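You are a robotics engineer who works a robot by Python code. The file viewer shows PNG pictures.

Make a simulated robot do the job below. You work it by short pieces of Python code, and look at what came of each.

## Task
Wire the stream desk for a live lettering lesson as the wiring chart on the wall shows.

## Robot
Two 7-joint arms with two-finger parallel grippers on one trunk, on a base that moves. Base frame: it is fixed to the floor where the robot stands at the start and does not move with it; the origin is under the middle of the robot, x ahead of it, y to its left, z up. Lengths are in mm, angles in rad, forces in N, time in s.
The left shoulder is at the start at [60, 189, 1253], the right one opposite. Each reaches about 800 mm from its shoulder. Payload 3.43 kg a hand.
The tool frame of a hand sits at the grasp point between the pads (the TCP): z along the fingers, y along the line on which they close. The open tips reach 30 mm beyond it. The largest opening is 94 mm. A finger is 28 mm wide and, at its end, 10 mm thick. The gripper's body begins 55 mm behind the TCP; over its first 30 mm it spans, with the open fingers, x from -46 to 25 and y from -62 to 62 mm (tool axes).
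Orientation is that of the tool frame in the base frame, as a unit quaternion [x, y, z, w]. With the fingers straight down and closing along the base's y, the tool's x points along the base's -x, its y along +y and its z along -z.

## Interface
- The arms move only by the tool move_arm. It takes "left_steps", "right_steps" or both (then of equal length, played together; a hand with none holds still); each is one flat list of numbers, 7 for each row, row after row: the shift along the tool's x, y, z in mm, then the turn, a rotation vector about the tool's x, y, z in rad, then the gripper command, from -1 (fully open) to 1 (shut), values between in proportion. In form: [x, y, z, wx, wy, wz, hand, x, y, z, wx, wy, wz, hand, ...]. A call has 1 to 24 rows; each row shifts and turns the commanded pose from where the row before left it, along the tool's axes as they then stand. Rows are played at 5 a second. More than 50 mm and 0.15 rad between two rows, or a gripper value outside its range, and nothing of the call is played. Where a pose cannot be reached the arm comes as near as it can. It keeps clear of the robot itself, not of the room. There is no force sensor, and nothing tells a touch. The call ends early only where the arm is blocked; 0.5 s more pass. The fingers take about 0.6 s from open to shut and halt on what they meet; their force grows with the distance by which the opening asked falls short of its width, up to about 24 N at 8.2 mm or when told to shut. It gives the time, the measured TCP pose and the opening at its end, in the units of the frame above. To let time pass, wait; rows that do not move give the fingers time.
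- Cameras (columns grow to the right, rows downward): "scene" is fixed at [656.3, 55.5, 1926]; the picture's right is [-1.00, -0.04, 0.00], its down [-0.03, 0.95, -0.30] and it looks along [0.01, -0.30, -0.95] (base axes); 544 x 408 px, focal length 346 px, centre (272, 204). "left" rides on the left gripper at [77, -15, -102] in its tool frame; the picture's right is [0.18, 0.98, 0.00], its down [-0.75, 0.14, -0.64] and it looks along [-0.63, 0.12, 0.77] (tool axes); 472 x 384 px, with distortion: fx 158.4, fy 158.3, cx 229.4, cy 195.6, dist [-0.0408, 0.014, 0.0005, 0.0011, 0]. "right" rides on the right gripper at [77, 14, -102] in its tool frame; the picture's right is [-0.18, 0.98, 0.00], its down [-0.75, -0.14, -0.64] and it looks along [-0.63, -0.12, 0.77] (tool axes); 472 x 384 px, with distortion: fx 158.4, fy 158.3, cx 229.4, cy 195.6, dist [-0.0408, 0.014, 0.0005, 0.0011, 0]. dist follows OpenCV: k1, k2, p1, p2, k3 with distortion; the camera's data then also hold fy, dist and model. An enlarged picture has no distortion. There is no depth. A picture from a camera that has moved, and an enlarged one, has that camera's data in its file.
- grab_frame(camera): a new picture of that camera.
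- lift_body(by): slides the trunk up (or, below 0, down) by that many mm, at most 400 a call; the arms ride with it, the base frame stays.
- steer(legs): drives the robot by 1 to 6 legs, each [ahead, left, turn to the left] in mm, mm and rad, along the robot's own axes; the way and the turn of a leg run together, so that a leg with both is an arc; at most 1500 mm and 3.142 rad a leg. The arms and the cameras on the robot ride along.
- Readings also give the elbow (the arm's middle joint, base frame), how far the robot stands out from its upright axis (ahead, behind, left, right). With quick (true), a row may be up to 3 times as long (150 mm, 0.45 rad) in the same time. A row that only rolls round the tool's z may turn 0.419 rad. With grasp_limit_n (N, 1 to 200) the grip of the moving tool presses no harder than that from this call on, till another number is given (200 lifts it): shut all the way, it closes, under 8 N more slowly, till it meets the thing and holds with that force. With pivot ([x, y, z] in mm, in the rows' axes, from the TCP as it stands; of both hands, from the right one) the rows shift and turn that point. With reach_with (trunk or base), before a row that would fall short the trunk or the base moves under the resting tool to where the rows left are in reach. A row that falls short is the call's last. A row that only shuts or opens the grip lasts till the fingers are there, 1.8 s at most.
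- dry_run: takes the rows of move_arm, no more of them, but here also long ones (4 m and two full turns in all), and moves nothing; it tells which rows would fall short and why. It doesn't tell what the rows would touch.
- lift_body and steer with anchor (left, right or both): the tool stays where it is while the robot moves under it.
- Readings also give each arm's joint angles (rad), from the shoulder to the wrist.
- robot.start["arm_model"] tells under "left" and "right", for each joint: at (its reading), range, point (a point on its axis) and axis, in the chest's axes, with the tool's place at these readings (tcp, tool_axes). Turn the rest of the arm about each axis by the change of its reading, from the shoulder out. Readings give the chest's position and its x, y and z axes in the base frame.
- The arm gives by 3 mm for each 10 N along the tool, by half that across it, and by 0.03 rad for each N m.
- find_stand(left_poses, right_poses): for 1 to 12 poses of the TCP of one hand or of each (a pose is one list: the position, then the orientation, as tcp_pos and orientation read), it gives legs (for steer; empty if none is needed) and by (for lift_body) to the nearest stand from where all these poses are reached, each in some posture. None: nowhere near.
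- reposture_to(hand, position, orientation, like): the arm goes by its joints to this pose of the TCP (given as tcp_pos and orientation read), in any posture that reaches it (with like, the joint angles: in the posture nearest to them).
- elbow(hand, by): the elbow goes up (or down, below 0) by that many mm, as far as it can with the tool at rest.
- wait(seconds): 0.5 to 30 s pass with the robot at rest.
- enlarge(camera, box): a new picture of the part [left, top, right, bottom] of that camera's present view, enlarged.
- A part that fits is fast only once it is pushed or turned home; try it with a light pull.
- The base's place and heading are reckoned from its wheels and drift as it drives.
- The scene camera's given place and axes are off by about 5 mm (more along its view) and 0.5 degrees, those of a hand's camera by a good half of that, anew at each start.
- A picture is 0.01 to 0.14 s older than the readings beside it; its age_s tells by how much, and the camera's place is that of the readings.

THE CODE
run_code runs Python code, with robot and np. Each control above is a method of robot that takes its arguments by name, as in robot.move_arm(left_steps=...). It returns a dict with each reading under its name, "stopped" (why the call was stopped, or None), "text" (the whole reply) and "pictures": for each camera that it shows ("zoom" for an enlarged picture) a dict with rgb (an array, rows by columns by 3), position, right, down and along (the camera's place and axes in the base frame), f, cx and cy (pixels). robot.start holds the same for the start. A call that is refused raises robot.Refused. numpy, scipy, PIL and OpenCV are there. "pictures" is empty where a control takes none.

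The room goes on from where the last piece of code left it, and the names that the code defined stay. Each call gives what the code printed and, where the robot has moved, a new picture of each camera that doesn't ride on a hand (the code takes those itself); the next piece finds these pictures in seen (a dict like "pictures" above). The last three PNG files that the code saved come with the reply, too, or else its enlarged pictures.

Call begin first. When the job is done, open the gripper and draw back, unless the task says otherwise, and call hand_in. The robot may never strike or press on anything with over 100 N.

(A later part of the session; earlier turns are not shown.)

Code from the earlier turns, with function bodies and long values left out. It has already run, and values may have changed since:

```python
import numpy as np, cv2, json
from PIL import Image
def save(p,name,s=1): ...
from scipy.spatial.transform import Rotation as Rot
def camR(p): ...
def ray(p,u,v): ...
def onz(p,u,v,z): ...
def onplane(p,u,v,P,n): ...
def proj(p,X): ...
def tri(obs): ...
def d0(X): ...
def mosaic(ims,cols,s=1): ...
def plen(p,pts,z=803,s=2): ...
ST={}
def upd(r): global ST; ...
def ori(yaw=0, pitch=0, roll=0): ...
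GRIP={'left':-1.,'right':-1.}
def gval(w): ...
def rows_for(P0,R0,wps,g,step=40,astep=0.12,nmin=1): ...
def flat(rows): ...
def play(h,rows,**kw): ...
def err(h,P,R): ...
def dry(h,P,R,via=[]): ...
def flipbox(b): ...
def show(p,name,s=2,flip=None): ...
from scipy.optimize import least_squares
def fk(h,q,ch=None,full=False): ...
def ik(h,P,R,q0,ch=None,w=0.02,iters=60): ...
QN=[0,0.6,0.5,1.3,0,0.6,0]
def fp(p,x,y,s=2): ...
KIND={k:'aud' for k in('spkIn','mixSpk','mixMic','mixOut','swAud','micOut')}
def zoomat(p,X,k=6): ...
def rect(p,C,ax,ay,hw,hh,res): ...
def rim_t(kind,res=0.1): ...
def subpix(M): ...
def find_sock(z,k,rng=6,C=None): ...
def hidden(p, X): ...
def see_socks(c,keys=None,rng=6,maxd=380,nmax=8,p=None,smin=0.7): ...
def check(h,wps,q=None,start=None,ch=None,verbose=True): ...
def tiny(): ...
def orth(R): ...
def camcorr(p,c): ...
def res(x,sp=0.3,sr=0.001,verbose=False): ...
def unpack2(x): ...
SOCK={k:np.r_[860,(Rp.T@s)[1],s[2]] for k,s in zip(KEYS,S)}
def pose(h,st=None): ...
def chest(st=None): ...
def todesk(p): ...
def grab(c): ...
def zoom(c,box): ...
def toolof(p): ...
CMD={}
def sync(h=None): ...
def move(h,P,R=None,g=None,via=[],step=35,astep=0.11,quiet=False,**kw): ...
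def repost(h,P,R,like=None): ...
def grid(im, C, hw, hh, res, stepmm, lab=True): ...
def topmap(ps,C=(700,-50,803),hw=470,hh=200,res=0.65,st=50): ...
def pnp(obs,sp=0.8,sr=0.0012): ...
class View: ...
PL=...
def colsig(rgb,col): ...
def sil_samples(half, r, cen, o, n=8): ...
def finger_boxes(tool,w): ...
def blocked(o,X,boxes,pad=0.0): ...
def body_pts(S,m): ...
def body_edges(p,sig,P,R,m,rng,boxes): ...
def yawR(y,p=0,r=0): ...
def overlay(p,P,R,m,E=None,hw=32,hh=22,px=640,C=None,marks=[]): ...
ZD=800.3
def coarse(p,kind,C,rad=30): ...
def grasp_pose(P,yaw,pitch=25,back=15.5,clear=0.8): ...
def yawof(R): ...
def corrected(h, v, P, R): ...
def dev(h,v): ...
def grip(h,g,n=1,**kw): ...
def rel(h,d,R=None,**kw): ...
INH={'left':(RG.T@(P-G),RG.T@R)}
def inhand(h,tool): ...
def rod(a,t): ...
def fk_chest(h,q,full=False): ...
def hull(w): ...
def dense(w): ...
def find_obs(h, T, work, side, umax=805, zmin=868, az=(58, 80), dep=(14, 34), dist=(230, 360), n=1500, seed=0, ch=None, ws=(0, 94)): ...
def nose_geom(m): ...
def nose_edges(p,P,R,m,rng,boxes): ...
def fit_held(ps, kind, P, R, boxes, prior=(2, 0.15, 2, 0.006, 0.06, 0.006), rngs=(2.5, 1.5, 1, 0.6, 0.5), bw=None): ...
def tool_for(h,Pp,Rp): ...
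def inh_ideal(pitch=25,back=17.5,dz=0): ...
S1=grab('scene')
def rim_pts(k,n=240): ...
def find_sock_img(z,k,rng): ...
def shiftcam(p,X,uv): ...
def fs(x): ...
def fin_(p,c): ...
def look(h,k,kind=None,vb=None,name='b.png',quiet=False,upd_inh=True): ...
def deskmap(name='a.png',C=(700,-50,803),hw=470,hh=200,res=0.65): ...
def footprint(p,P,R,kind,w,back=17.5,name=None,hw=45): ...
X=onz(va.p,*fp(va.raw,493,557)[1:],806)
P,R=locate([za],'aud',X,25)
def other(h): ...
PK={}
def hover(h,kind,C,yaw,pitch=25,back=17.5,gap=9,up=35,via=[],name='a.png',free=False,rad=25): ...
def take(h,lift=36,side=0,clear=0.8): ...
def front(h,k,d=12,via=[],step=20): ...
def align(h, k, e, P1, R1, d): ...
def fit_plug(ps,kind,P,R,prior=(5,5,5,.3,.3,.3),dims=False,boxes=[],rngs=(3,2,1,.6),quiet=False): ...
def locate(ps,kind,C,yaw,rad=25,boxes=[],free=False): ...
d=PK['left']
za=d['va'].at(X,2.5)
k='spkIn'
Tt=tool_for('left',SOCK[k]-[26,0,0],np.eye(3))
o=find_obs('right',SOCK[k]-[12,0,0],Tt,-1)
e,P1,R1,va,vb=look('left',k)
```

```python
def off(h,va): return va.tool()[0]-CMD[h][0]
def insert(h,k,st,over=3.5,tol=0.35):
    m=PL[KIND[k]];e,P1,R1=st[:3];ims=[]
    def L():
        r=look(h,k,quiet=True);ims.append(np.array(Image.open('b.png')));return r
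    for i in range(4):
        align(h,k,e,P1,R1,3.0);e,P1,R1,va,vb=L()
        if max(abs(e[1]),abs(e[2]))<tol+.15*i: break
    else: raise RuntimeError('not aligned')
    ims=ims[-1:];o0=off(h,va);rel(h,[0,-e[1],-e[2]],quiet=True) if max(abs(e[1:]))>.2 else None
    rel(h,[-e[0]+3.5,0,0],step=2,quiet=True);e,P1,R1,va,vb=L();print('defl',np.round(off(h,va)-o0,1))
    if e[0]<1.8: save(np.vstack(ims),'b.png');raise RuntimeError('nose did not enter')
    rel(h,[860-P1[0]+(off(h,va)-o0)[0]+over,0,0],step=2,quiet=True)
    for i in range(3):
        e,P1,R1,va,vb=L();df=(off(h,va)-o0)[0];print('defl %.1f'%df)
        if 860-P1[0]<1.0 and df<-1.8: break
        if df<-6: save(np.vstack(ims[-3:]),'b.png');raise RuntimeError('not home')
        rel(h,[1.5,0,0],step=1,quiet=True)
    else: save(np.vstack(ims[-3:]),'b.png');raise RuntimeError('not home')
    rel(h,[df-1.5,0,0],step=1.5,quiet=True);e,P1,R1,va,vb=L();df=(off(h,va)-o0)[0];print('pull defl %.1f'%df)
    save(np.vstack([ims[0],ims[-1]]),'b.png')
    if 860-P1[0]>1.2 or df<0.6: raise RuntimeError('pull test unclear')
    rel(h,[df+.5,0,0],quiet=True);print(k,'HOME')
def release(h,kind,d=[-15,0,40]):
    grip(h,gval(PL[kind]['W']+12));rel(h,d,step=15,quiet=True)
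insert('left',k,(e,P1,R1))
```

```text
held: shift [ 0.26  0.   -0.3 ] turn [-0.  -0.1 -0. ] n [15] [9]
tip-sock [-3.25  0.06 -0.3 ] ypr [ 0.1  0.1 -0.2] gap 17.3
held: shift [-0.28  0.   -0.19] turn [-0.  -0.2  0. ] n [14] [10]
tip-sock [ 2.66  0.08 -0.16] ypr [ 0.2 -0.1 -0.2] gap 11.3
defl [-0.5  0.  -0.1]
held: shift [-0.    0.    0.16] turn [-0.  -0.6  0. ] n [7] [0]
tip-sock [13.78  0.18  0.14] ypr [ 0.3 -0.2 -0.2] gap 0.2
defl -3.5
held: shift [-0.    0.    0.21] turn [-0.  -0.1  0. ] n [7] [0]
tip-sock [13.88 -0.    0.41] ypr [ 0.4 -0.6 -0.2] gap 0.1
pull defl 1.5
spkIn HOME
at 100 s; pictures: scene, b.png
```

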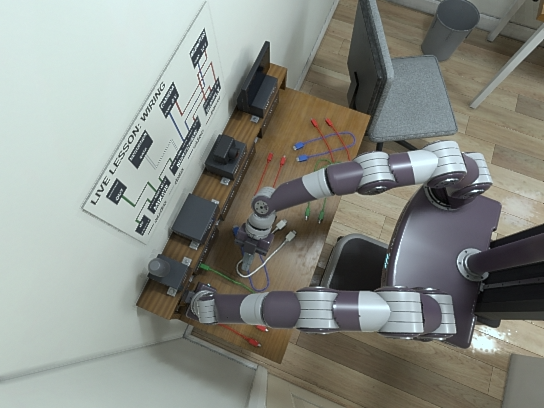

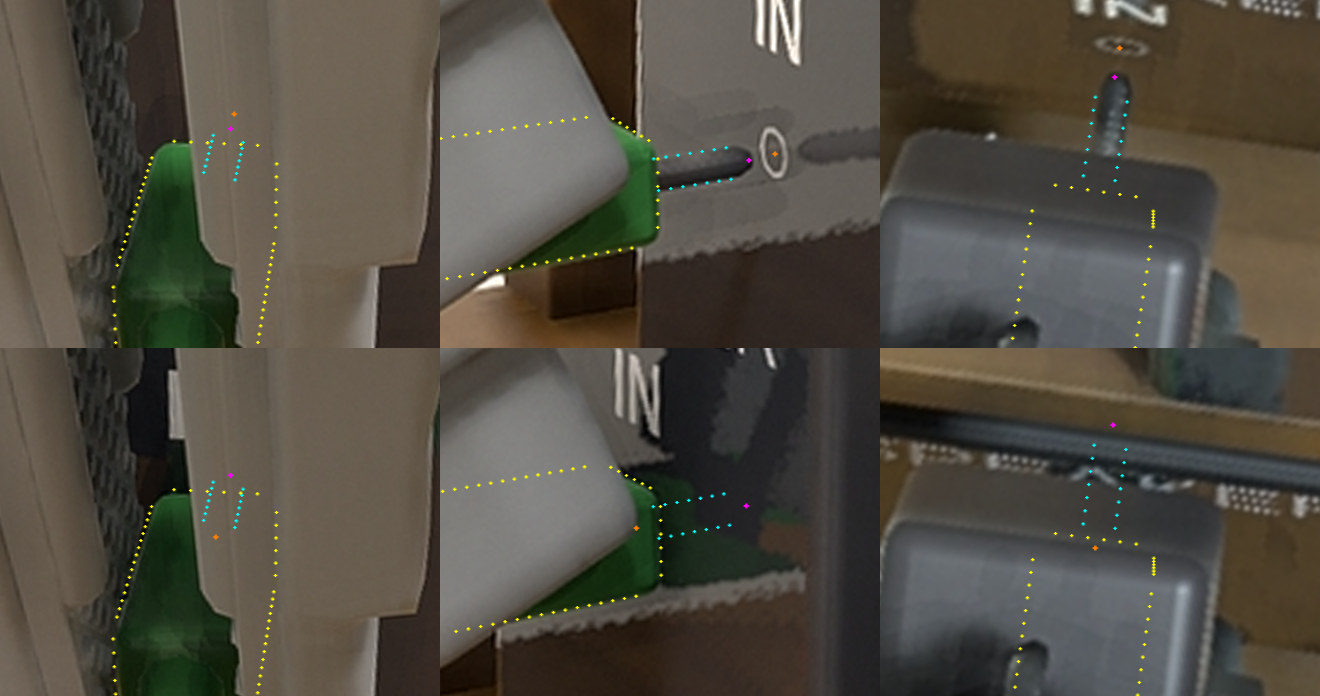

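```python
PLUGGED=['mixSpk','spkIn']
release('left','aud')
move('left',[600,300,1000],ori(0,5),via=[([760,300,960],ori(0,20))])
move('right',[580,-330,1000],ori(0,5),via=[([680,50,1000],ori(50,25))],g=-1)
deskmap()
```

```text
left width 25.0
left err [-0.7 -0.7  0.3] [ 0.   0.4 -0.2] q [ 0.51 -0.01  0.71  1.52  0.06  0.84 -0.53] w 25.0
right err [-0.9  1.4 -1.5] [-0.1  0.3 -0.3] q [ 0.24 -0.07  0.57  1.82  0.04  0.73 -0.29] w 93.7
at 108 s; pictures: scene, a.png
```

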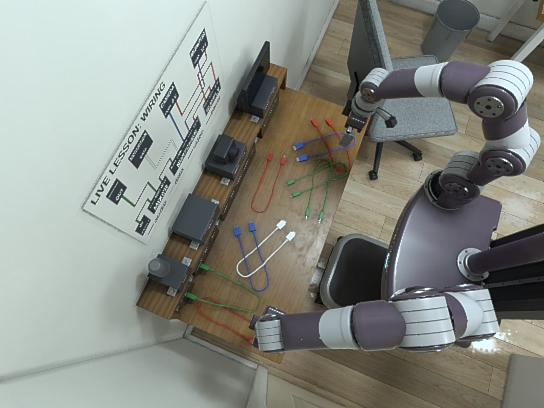

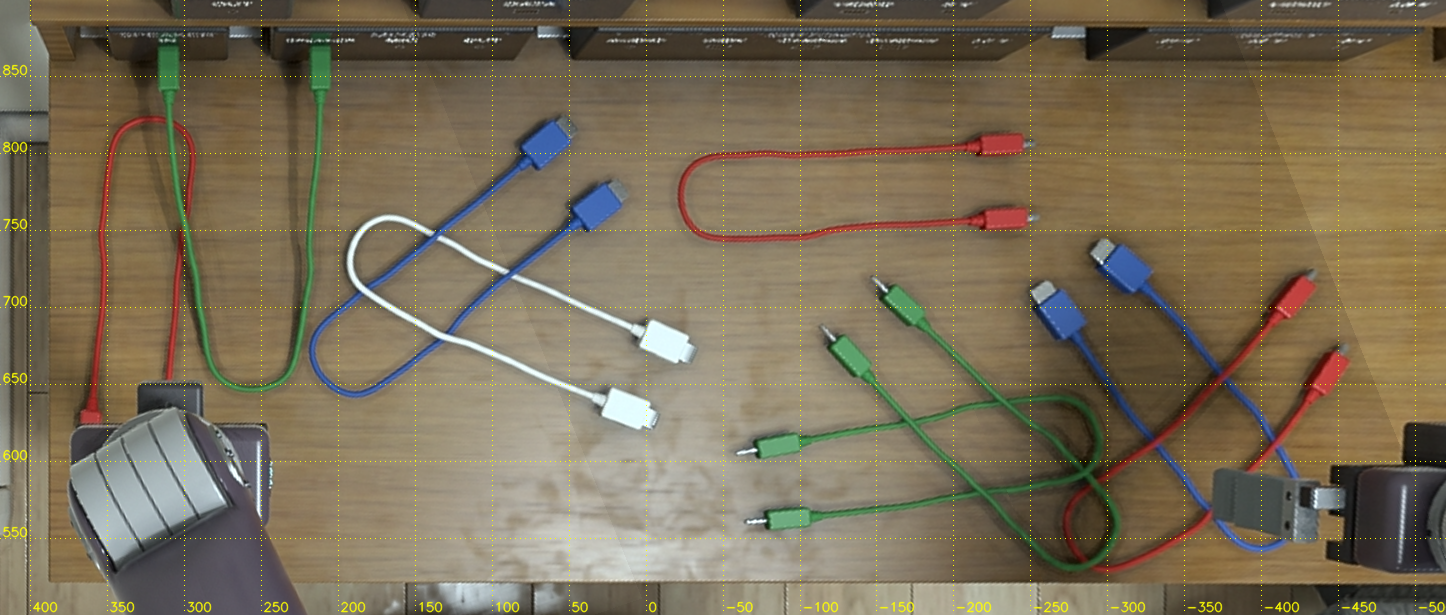

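```python
move('right',[660,-250,930],ori(0,10))
vb=View('right')
ps=[vb.at([590,v,803],2) for v in(-160,-260,-360)]
save(topmap([vb.p]+ps,(610,-260,803),200,100,0.3),'a.png')
```

```text
right err [-0.8 -0.2  0.8] [0.1 0.  0.1] q [-0.02  0.2   0.63  1.63 -0.    0.51  0.01] w 93.7
right pnp [] [0. 0. 0. 0. 0. 0.] res 0.00
at 109 s; pictures: scene, a.png
```

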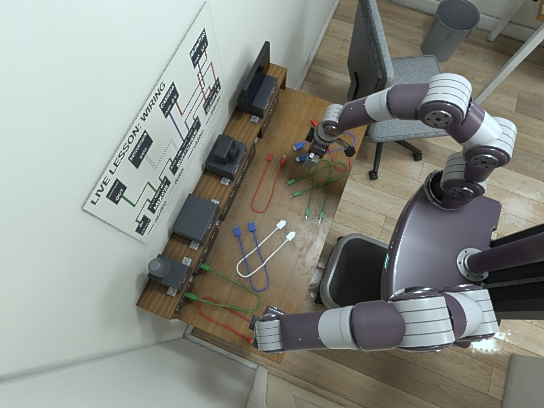

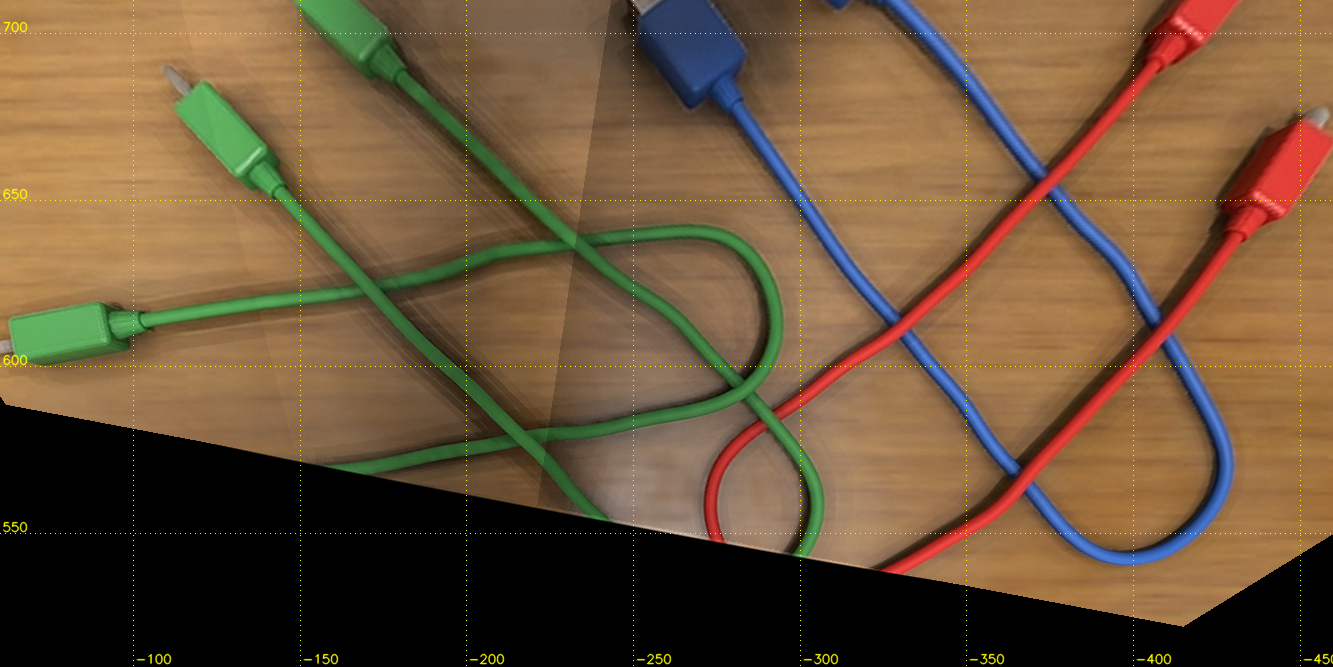

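```python
zz=[vb.at(X,4) for X in([700,-268,806],[755,-235,806])]
move('right',[600,-400,1000],ori(0,5))
w=[([620,100,960],ori(10,15))]
G,RG=grasp_pose([679,-123,806],39)
check('left',w+[(G+[0,0,35],RG),(G,RG)])
check('left',[(G+[0,0,150],RG)],q=ik('left',G,RG,QN)[0],start=(G,RG))
ims=[]
for z,kind,C,y in((zz[0],'vid',[700,-268],40),(zz[1],'pow',[757,-235],-90)):
    P,R=locate([z],kind,C,y);P,R,mm,E=fit_plug([z],kind,P,R,prior=(4,4,.1,.01,.01,.3),dims=True,rngs=(2,1,.8));ims.append(overlay(z,P,R,mm))
save(np.hstack(ims),'a.png')
```

```text
right err [-1.1 -1.7  0.4] [-0.   0.1 -0.2] q [ 0.41  0.08  0.53  1.66  0.06  0.79 -0.46] w 93.7
left maxerr 0.0 min|j6| 0.33 j6max 0.74 max|j5| 0.75 max|j7| 2.03 zmin 806 umax 708 vmax 345 qend [-0.76  0.84  0.32  1.37 -0.72  0.69  2.03]
left maxerr 2.2 min|j6| 0.76 j6max 0.95 max|j5| 0.65 max|j7| 1.95 zmin 821 umax 708 vmax -84 qend [-0.76  0.55  0.28  1.38 -0.54  0.95  1.77]
plug at [ 705.6 -259.1  806. ] ypr [33.9  0.1 -0.1] n 61
plug [ 704.93 -258.58  806.03] ypr [36.8  0.1 -0.1] n [59] med 0.01 {'L': 27.15, 'W': 18.94, 'H': 11.63}
plug at [ 756.3 -244.1  806.1] ypr [-87.6  -0.   -0.1] n 50
plug [ 756.7  -244.07  806.09] ypr [-86.6  -0.   -0.1] n [48] med 0.09 {'L': 28.04, 'W': 13.4, 'H': 11.39}
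at 111 s; pictures: scene, a.png
```

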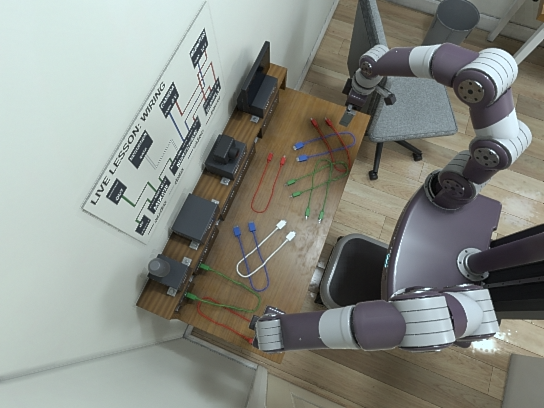

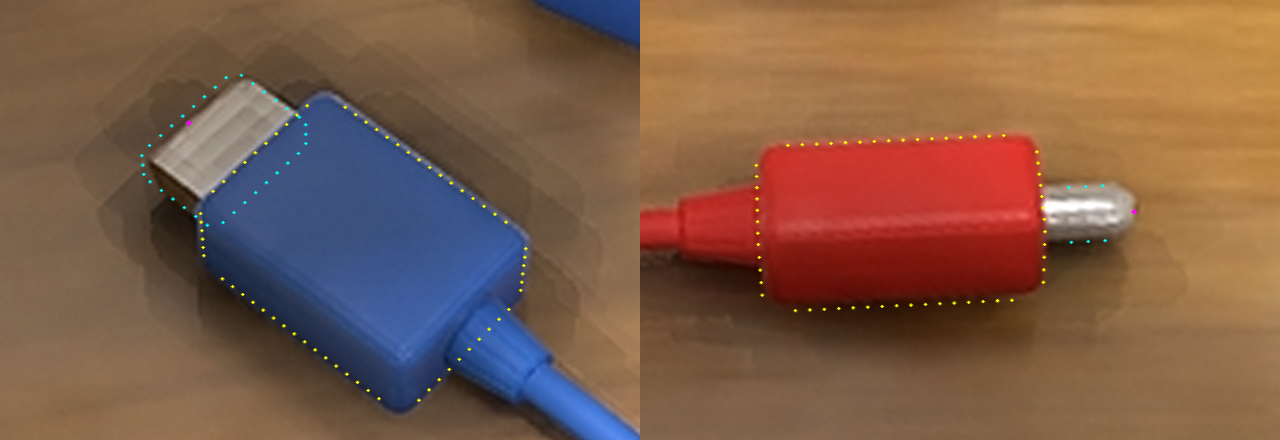

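```python
PL['pow'].update(L=27.8,W=13,H=11.7);PL['vid'].update(L=27.8,W=19.8,H=11.7,n=10.5);PL['usb'].update(L=27.8,W=17.8,H=11.7,n=10.5)
hover('left','aud',[668,-130],39,via=w,back=16.5)
```

```text
left maxerr 0.0 min|j6| 0.33 j6max 0.74 max|j5| 0.75 max|j7| 2.04 zmin 806 umax 707 vmax 345 qend [-0.76  0.84  0.33  1.37 -0.72  0.69  2.04]
left err [ 0.4 -2.3 -3. ] [ 0.2 -0.2  0.1] q [-0.75  0.51  0.86  0.98 -0.6   0.83  1.87] w 35.8
plug at [ 677.2 -122.2  806. ] ypr [42.9  0.2  0.3] n 52
at 115 s; pictures: scene, a.png
```

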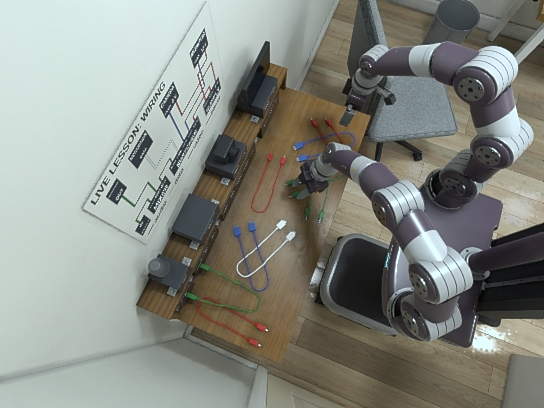

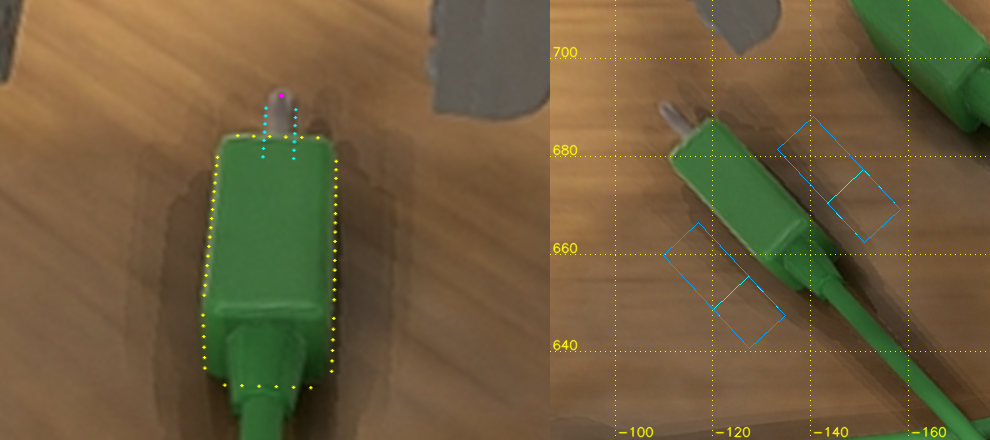

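```python
take('left',lift=30)
def trunk(by,anchor=None):
    kw={} if anchor is None else dict(anchor=anchor)
    r=upd(robot.lift_body(by=float(by),**kw));sync();print('chest',np.round(chest()[0]),'L',np.round(pose('left')[0]),'R',np.round(pose('right')[0]))
trunk(100);trunk(100)
def both(name='a.png',s=1.4):
    save(np.hstack([grab(c)['rgb'][::-1,::-1] for c in('left','right')]),name,s)
both()
show(zoom('scene',[240,100,380,230]),'b.png',1.4)
```

```text
left width 22.0
to go [-2.8  1.1 -2.4]
left width 12.0
left err [-0.4 -1.7 -1.1] [-0.2 -0.1  0.1] q [-0.77  0.57  0.84  0.94 -0.6   0.87  1.94] w 12.0
chest [ 198.  -64. 1189.] L [ 656. -142.  961.] R [ 603. -401. 1100.]
chest [ 199.  -64. 1287.] L [ 656. -142. 1061.] R [ 602. -400. 1199.]
at 123 s; pictures: scene, a.png, b.png
```

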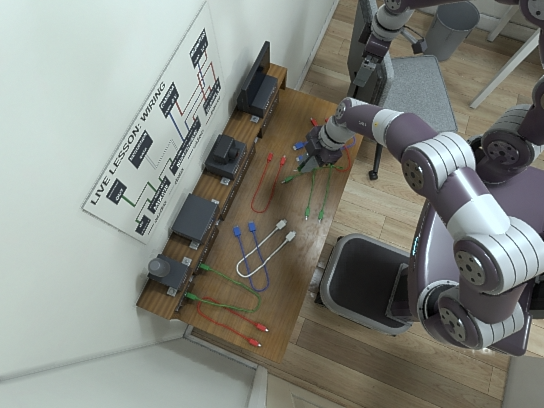

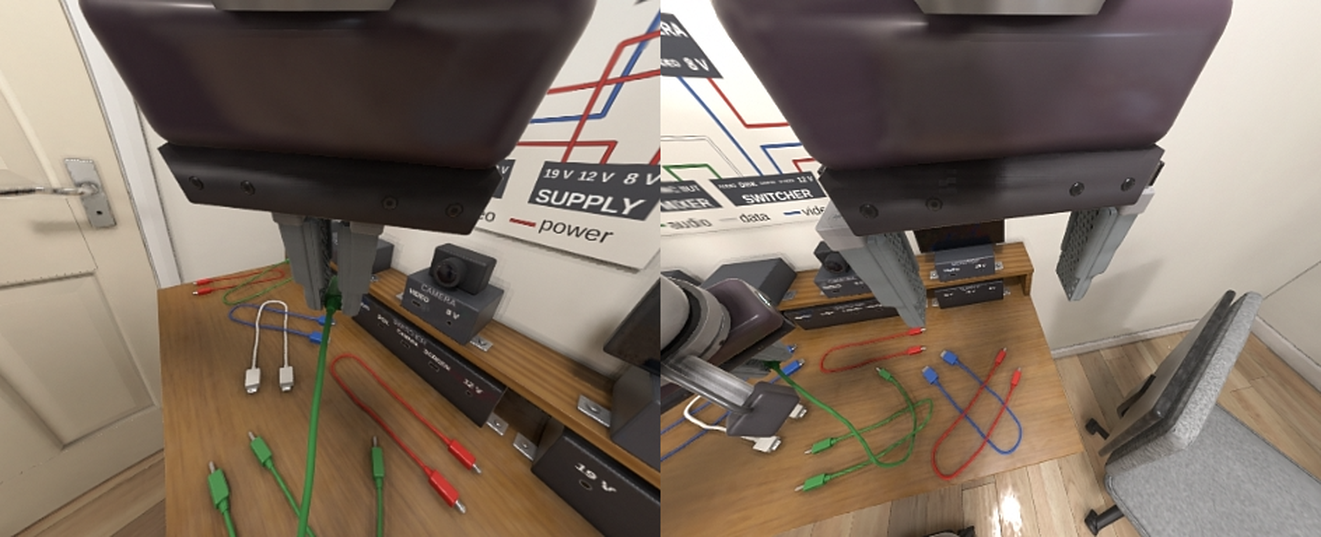

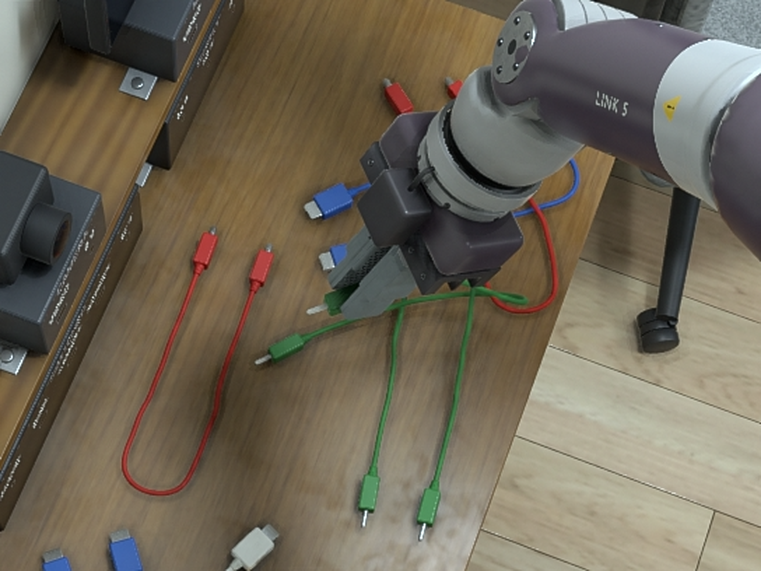

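```python
move('right',[580,-430,1130],ori(35,25))
trunk(110)
b=grab('right');z1=zoomat(b,[620,-180,920],1.6)
rel('left',[0,0,60],step=15)
b=grab('right');z2=zoomat(b,[620,-180,950],1.6)
save(np.hstack([z['rgb'][::-1,::-1] for z in(z1,z2)]),'a.png',1.4)
```

```text
right err [-0.5 -0.3 -0.1] [-0.1 -0.1  0.2] q [ 0.72  0.05  0.85  1.61  0.74  0.65 -1.94] w 93.7
chest [ 197.  -64. 1397.] L [ 656. -143. 1172.] R [ 581. -431. 1240.]
left err [ 3.1 -2.  -0.2] [0.1 0.1 0. ] q [-0.77  0.49  0.74  1.05 -0.57  0.92  1.9 ] w 11.9
at 129 s; pictures: scene, a.png
```

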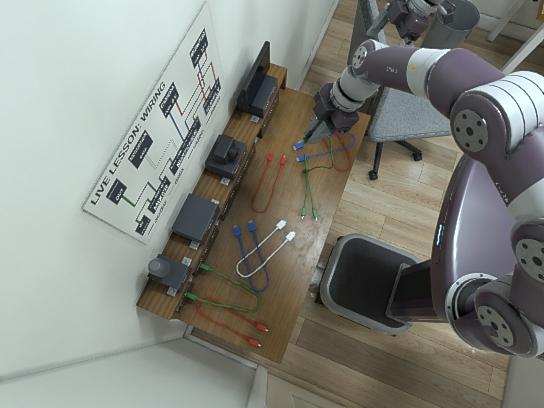

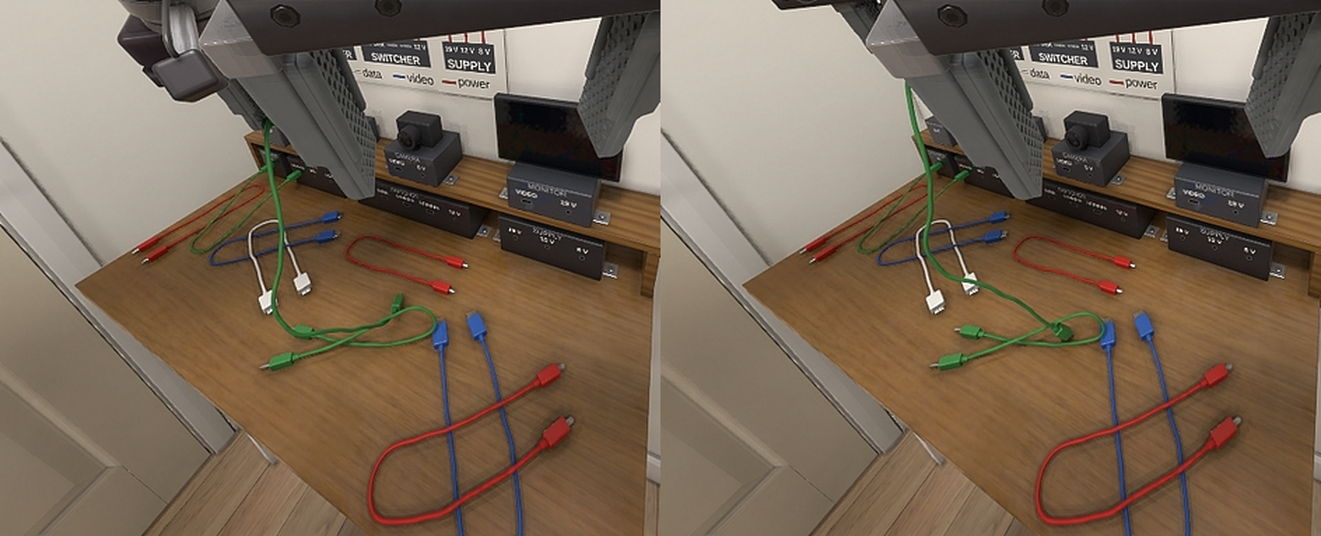

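```python
X=[640,-200,830]
a=grab('left');b=grab('right')
save(np.hstack([zoomat(a,X,3.5)['rgb'][::-1,::-1][:380],zoomat(b,X,3.5)['rgb'][::-1,::-1][:380],zoomat(S1,X,4.5)['rgb'][14:394]]),'a.png')
```

```text
at 129 s; pictures: a.png
```

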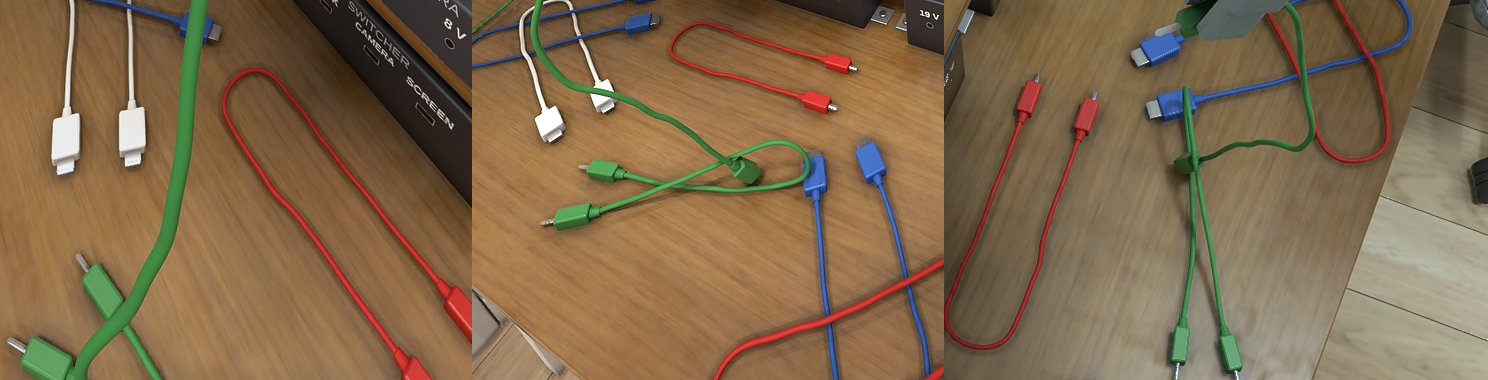

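```python
def three(X,k=3,name='a.png'):
    a=grab('left');b=grab('right')
    save(np.hstack([zoomat(a,X,k)['rgb'][::-1,::-1][:380],zoomat(b,X,k)['rgb'][::-1,::-1][:380],zoomat(S1,X,k*1.3)['rgb'][14:394]]),name)
P=CMD['left'][0]+[-50,-20,55];check('left',[(P,ori(30,25))])
move('left',P,ori(30,25),step=10)
three([620,-200,850],2.5)
```

```text
left maxerr 0.0 min|j6| 0.83 j6max 0.90 max|j5| 0.60 max|j7| 1.89 zmin 1216 umax 695 vmax -89 qend [-0.87  0.44  0.4   1.49 -0.6   0.83  1.82]
left err [ 2.8 -2.8 -1.7] [ 0.1 -0.1 -0.1] q [-0.87  0.25  0.76  1.24 -0.56  0.9   1.76] w 11.9
at 131 s; pictures: scene, a.png
```

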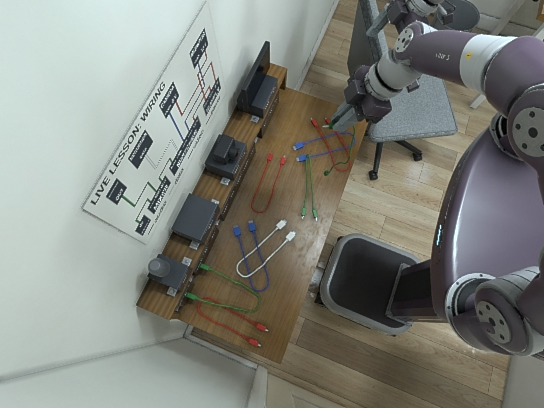

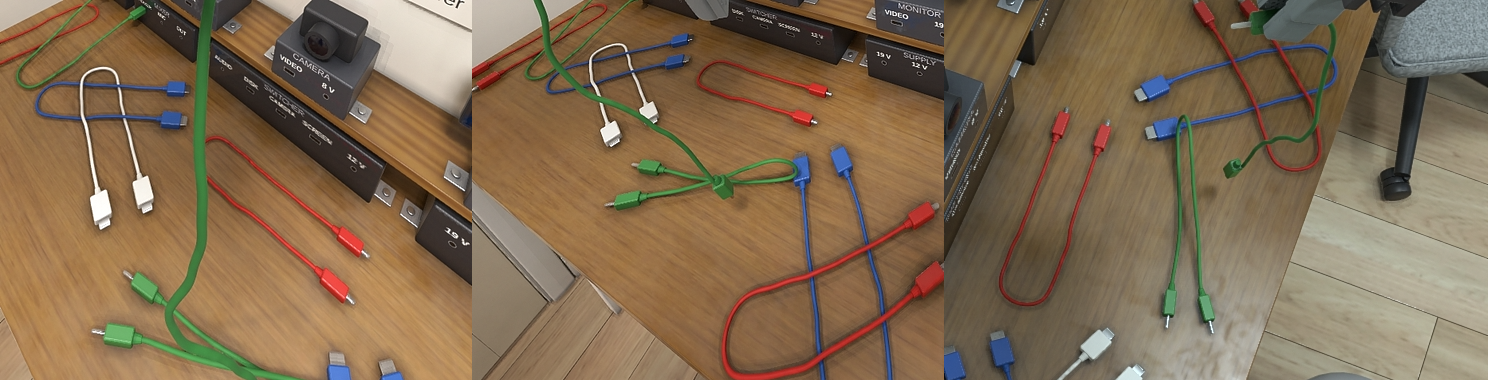

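```python
w=[([600,-40,1295],ori(0,25)),([600,120,1285],ori(-60,25))]
check('left',w)
move('left',*w[1],via=w[:1],step=18,astep=0.08)
upd(robot.wait(seconds=1.5))
move('right',[580,-250,1200],ori(50,25))
three([590,120,860],2.5)
```

```text
left maxerr 0.5 min|j6| 0.03 j6max 0.81 max|j5| 2.29 max|j7| 1.87 zmin 1258 umax 659 vmax 265 qend [ 0.24  0.19  0.33  2.09 -2.29 -0.57  1.13]
left err [ 1.9 -2.7  0.9] [ 0.1 -0.3 -0.3] q [ 0.25 -0.17  0.95  1.7   0.72  0.66 -1.86] w 12.0
right err [-0.  -2.1 -1.4] [0.6 0.3 0.1] q [ 0.21 -0.14  1.21  1.65  1.1   0.43 -2.12] w 93.7
at 142 s; pictures: scene, a.png
```

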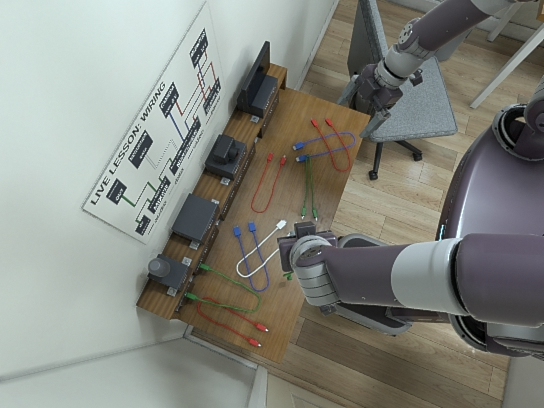

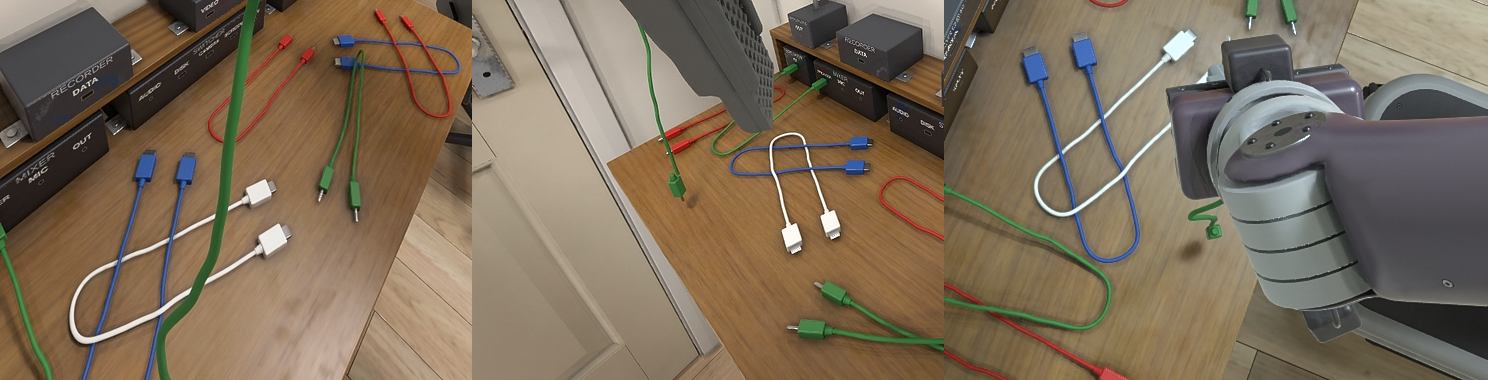

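```python
rel('left',[20,0,-25],step=10,quiet=True)
rel('left',[15,35,-70],step=12)
three([590,140,830],3,'a.png')
trunk(-150)
three([590,140,830],2.5,'b.png')
```

```text
left err [ 2.  -2.2 -0.3] [ 0.1 -0.3 -0.3] q [ 0.32  0.11  1.1   1.39  0.82  0.6  -2.05] w 11.9
chest [ 198.  -61. 1262.] L [ 633.  157. 1039.] R [ 579. -247. 1053.]
at 152 s; pictures: scene, a.png, b.png
```

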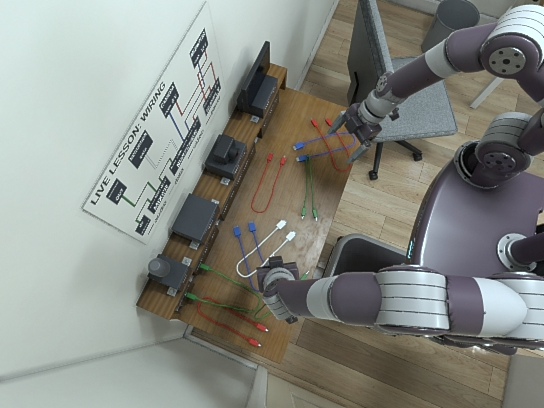

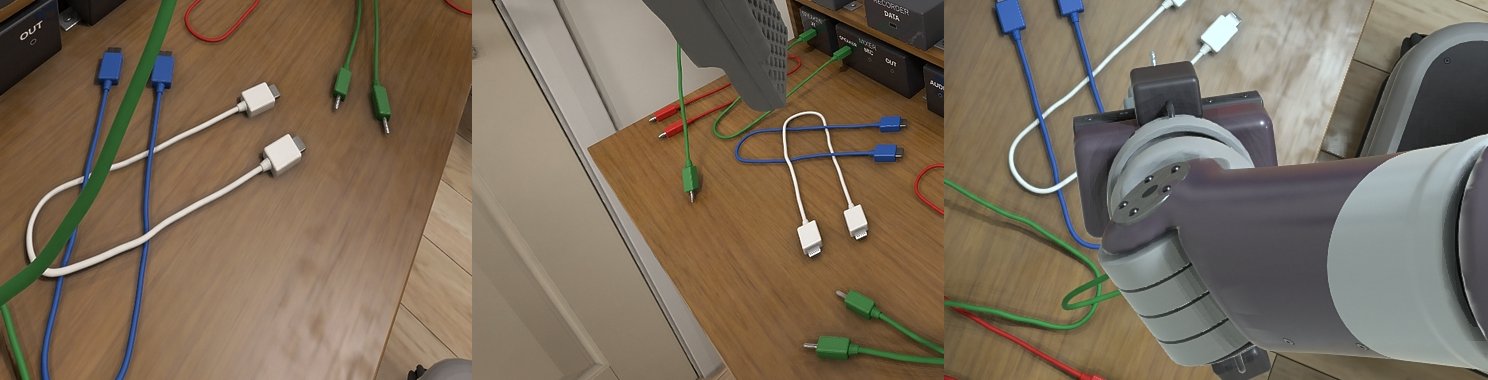

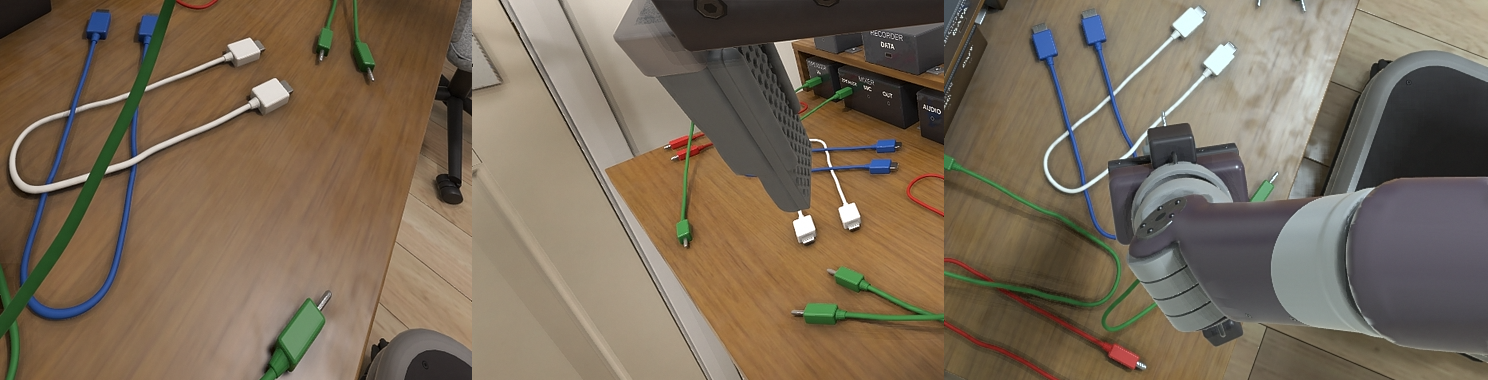

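```python
w=[([770,230,1030],ori(-45,25))];check('left',w)
move('left',*w[0],step=15)
three([600,170,830],2.5,'a.png')
```

```text
left maxerr 0.0 min|j6| 0.55 j6max 0.63 max|j5| 0.90 max|j7| 2.10 zmin 1003 umax 824 vmax 359 qend [ 0.36  0.84  0.31  1.29  0.71  0.63 -1.7 ]
left err [-1.3  1.9  0.9] [-0.1  0.   0.3] q [ 0.36  0.66  0.74  0.94  0.64  0.71 -1.61] w 11.9
at 155 s; pictures: scene, a.png
```

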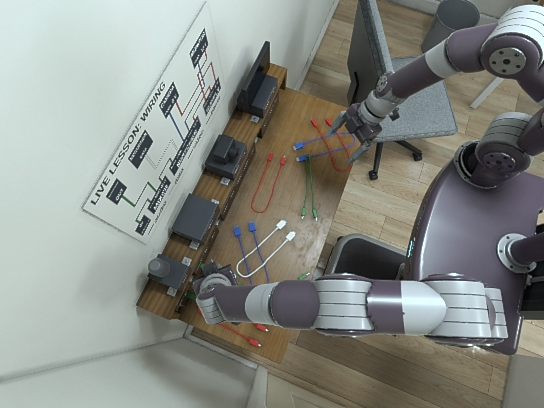

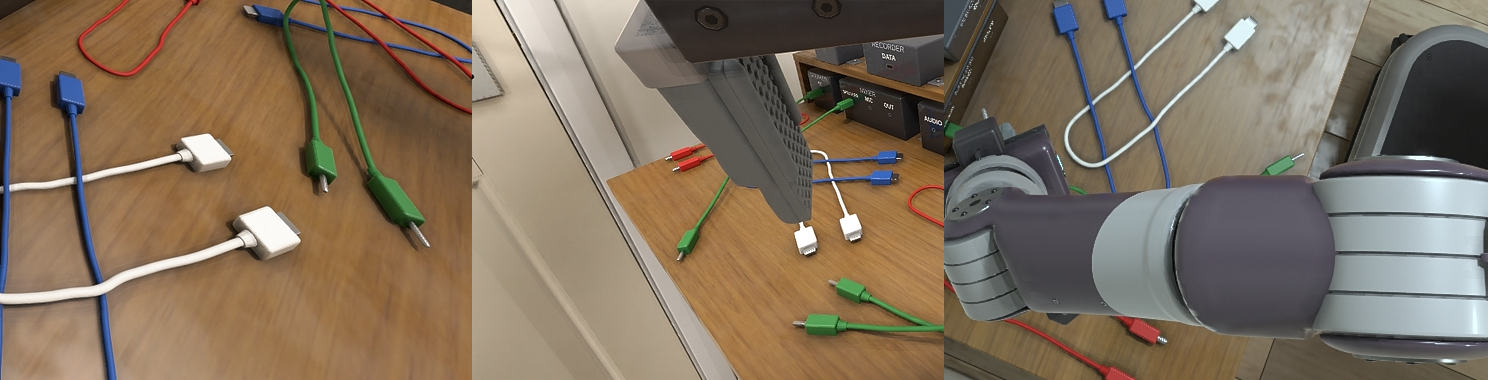

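```python
move('left',[785,262,1020],ori(-15,25),step=15)
trunk(-130,'left')
k='micOut';Tt=tool_for('left',SOCK[k]-[26,0,0],np.eye(3))
front('left',k,d=14,step=12)
o=find_obs('right',SOCK[k]-[12,0,0],Tt,-1,zmin=900)
w=[([640,-100,1000],ori(60,30))];check('right',w+[o[:2]])
show(zoom('scene',[230,220,350,330]),'a.png',1.2)
```

```text
left err [-2.5  2.6  0.3] [0.1 0.  0.3] q [ 0.35  0.67  0.7   1.03  0.6   0.44 -1.11] w 11.9
chest [ 199.  -61. 1139.] L [ 787.  259. 1020.] R [ 580. -248.  921.]
left maxerr 0.0 min|j6| 0.41 j6max 0.60 max|j5| 0.40 max|j7| 0.84 zmin 926 umax 822 vmax 333 qend [ 0.31  0.67  0.46  1.19  0.31  0.41 -0.56]
left err [-1.3 -1.5 -1.4] [ 0.1  0.1 -0.1] q [ 0.32  0.58  0.65  1.04  0.29  0.47 -0.53] w 11.9
obs [ 754.  103. 1041.] yaw/pitch [71. 50.] w 0 az/dep/L [ 63.  20. 342.] q [-0.44  0.62  0.52  1.03  1.17  0.65 -1.68]
right maxerr 0.0 min|j6| 0.39 j6max 0.63 max|j5| 1.43 max|j7| 2.39 zmin 901 umax 815 vmax 143 qend [-0.44  0.73  0.27  1.22  1.23  0.63 -1.76]
at 162 s; pictures: scene, a.png
```

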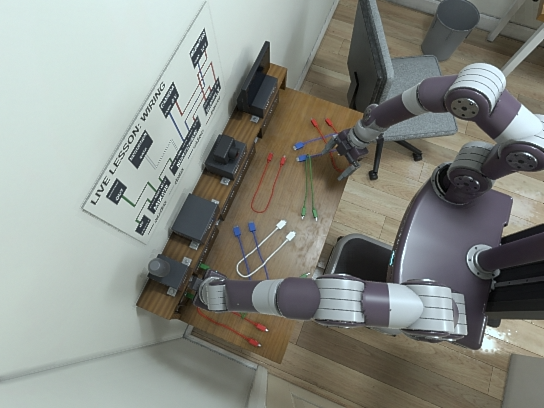

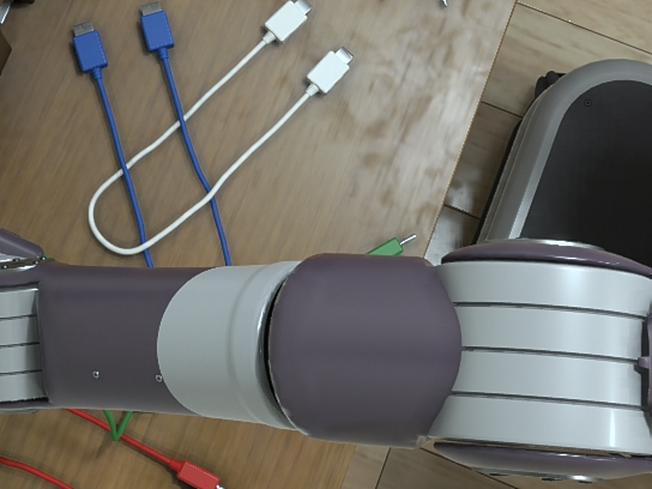

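```python
move('right',o[0],o[1],g=gval(o[2]),via=w)
st=look('left',k)
for v in st[3:]:
    for ob in see_socks(v.c,[k]): print(v.c,'target resid',np.round(find_sock(v.at(SOCK[k]),k)[0]-SOCK[k],2))
```

```text
right err [-0.5 -0.3  0.7] [ 0.1 -0.2 -0.1] q [-0.44  0.56  0.7   0.88  1.13  0.67 -1.64] w 0.2
left pnp ['recD', 'mixMic'] [ 1.2 -0.5  0.3 -0.3  0.4  0.8] res 0.01
right pnp ['recD', 'mixOut', 'mixMic'] [ 1.2  0.5  0.7 -0.2  0.7 -0.2] res 0.02
held: shift [ 1.73 -0.01 -1.74] turn [-0.  -0.1 -0. ] n [12] [13]
tip-sock [-12.56   2.15  -1.05] ypr [ 0.1 -0.1 -0.1] gap 26.6
right target resid [ 0.   -0.32 -0.02]
at 166 s; pictures: scene, b.png
```

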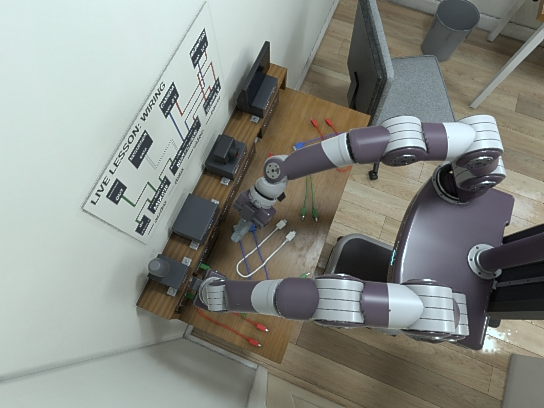

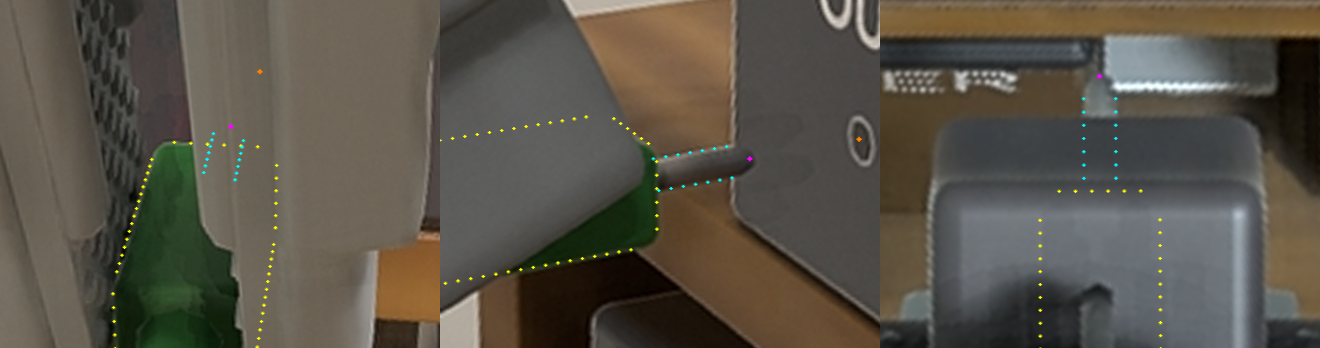

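```python
insert('left',k,st)
```

```text
held: shift [-0.54  0.01  0.41] turn [-0.   0.1  0. ] n [10] [10]
tip-sock [-4.02 -0.68 -0.59] ypr [ 0.  -0.  -0.1] gap 18.0
held: shift [ 0.11  0.   -0.04] turn [-0.   0.2  0. ] n [10] [11]
tip-sock [-3.09  0.13  1.44] ypr [ 0.1  0.1 -0. ] gap 17.1
held: shift [0.05 0.   0.24] turn [-0.  -0.2  0. ] n [10] [11]
tip-sock [-3.22 -0.43 -0.45] ypr [ 0.1 -0.1 -0.1] gap 17.2
held: shift [ 0.23  0.   -0.18] turn [-0.   0.3  0. ] n [10] [7]
tip-sock [ 3.36 -0.01 -0.25] ypr [ 0.1  0.3 -0.1] gap 10.6
defl [-0.3  0.   0.1]
held: shift [-0.11 -0.   -0.15] turn [ 0.  -0.2  0. ] n [10] [0]
tip-sock [14.03 -0.09 -0.24] ypr [ 0.1  0.6 -0.2] gap -0.0
defl -3.1
held: shift [ 0.05 -0.   -0.1 ] turn [-0.  -0.4  0. ] n [9] [0]
tip-sock [13.98 -0.1  -0.04] ypr [ 0.1 -0.4 -0.1] gap 0.0
pull defl 1.1
micOut HOME
at 174 s; pictures: scene, b.png
```

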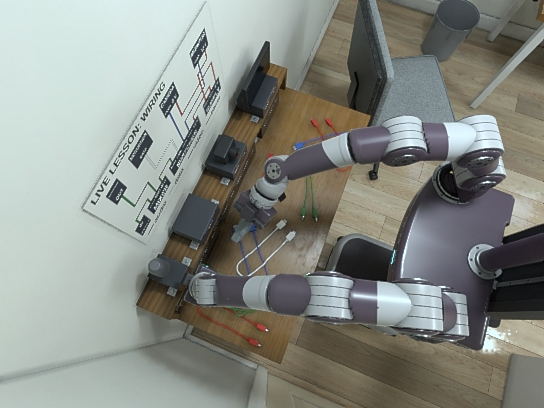

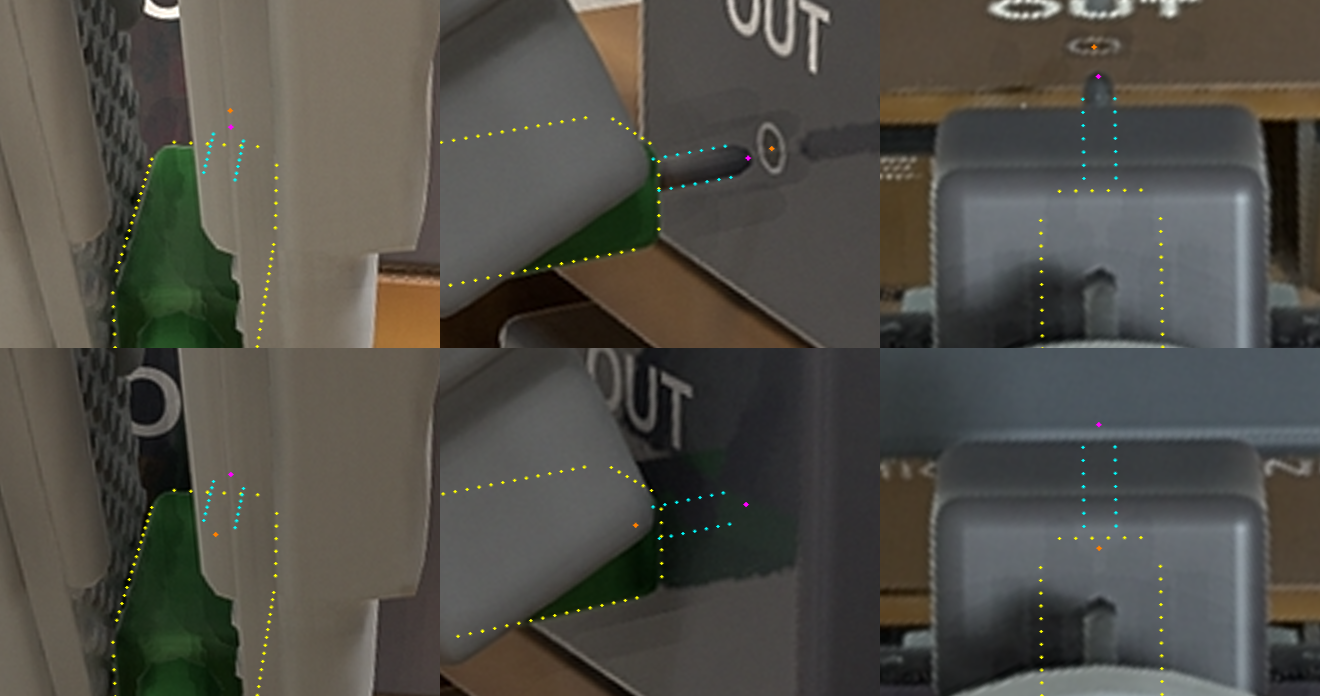

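```python
PLUGGED.append('micOut')
release('left','aud')
move('right',[600,-330,1020],ori(0,15),via=[([660,-60,1040],ori(45,35))],g=-1)
move('left',[740,330,1010],ori(0,25))
move('right',[770,-300,930],ori(0,28))
o1=see_socks('right',['sup19','sup12','sup8','sw12','swScr','monV','mon19','cam8','camV'],rng=9,nmax=9)
for x in o1: print(x['k'],np.round(x['X']-SOCK[x['k']],2),round(float(x['s']),2))
deskmap(C=(700,150,803),hw=250,hh=200,res=0.6)
```

```text
left width 25.0
right err [ 1.4 -0.3 -1.9] [-0.1  0.  -0.2] q [ 0.26  0.02  0.46  2.    0.18  0.4  -0.43] w 93.8
left err [ 1.4 -0.   0.5] [ 0.2  0.2 -0. ] q [ 0.49  0.32  0.72  1.18  0.38  0.56 -0.76] w 25.0
right err [-1.7 -0.9 -0.4] [-0.1 -0.6 -0. ] q [ 0.1   0.55  0.51  1.47  0.39  0.15 -0.49] w 93.8
sup19 [ 0.   -0.45  1.86] 0.87
sup12 [ 0.   -0.41  1.8 ] 0.89
swScr [ 0.   -1.11  2.2 ] 0.94
camV [ 0.   -1.3   1.92] 0.9
at 182 s; pictures: scene, a.png
```

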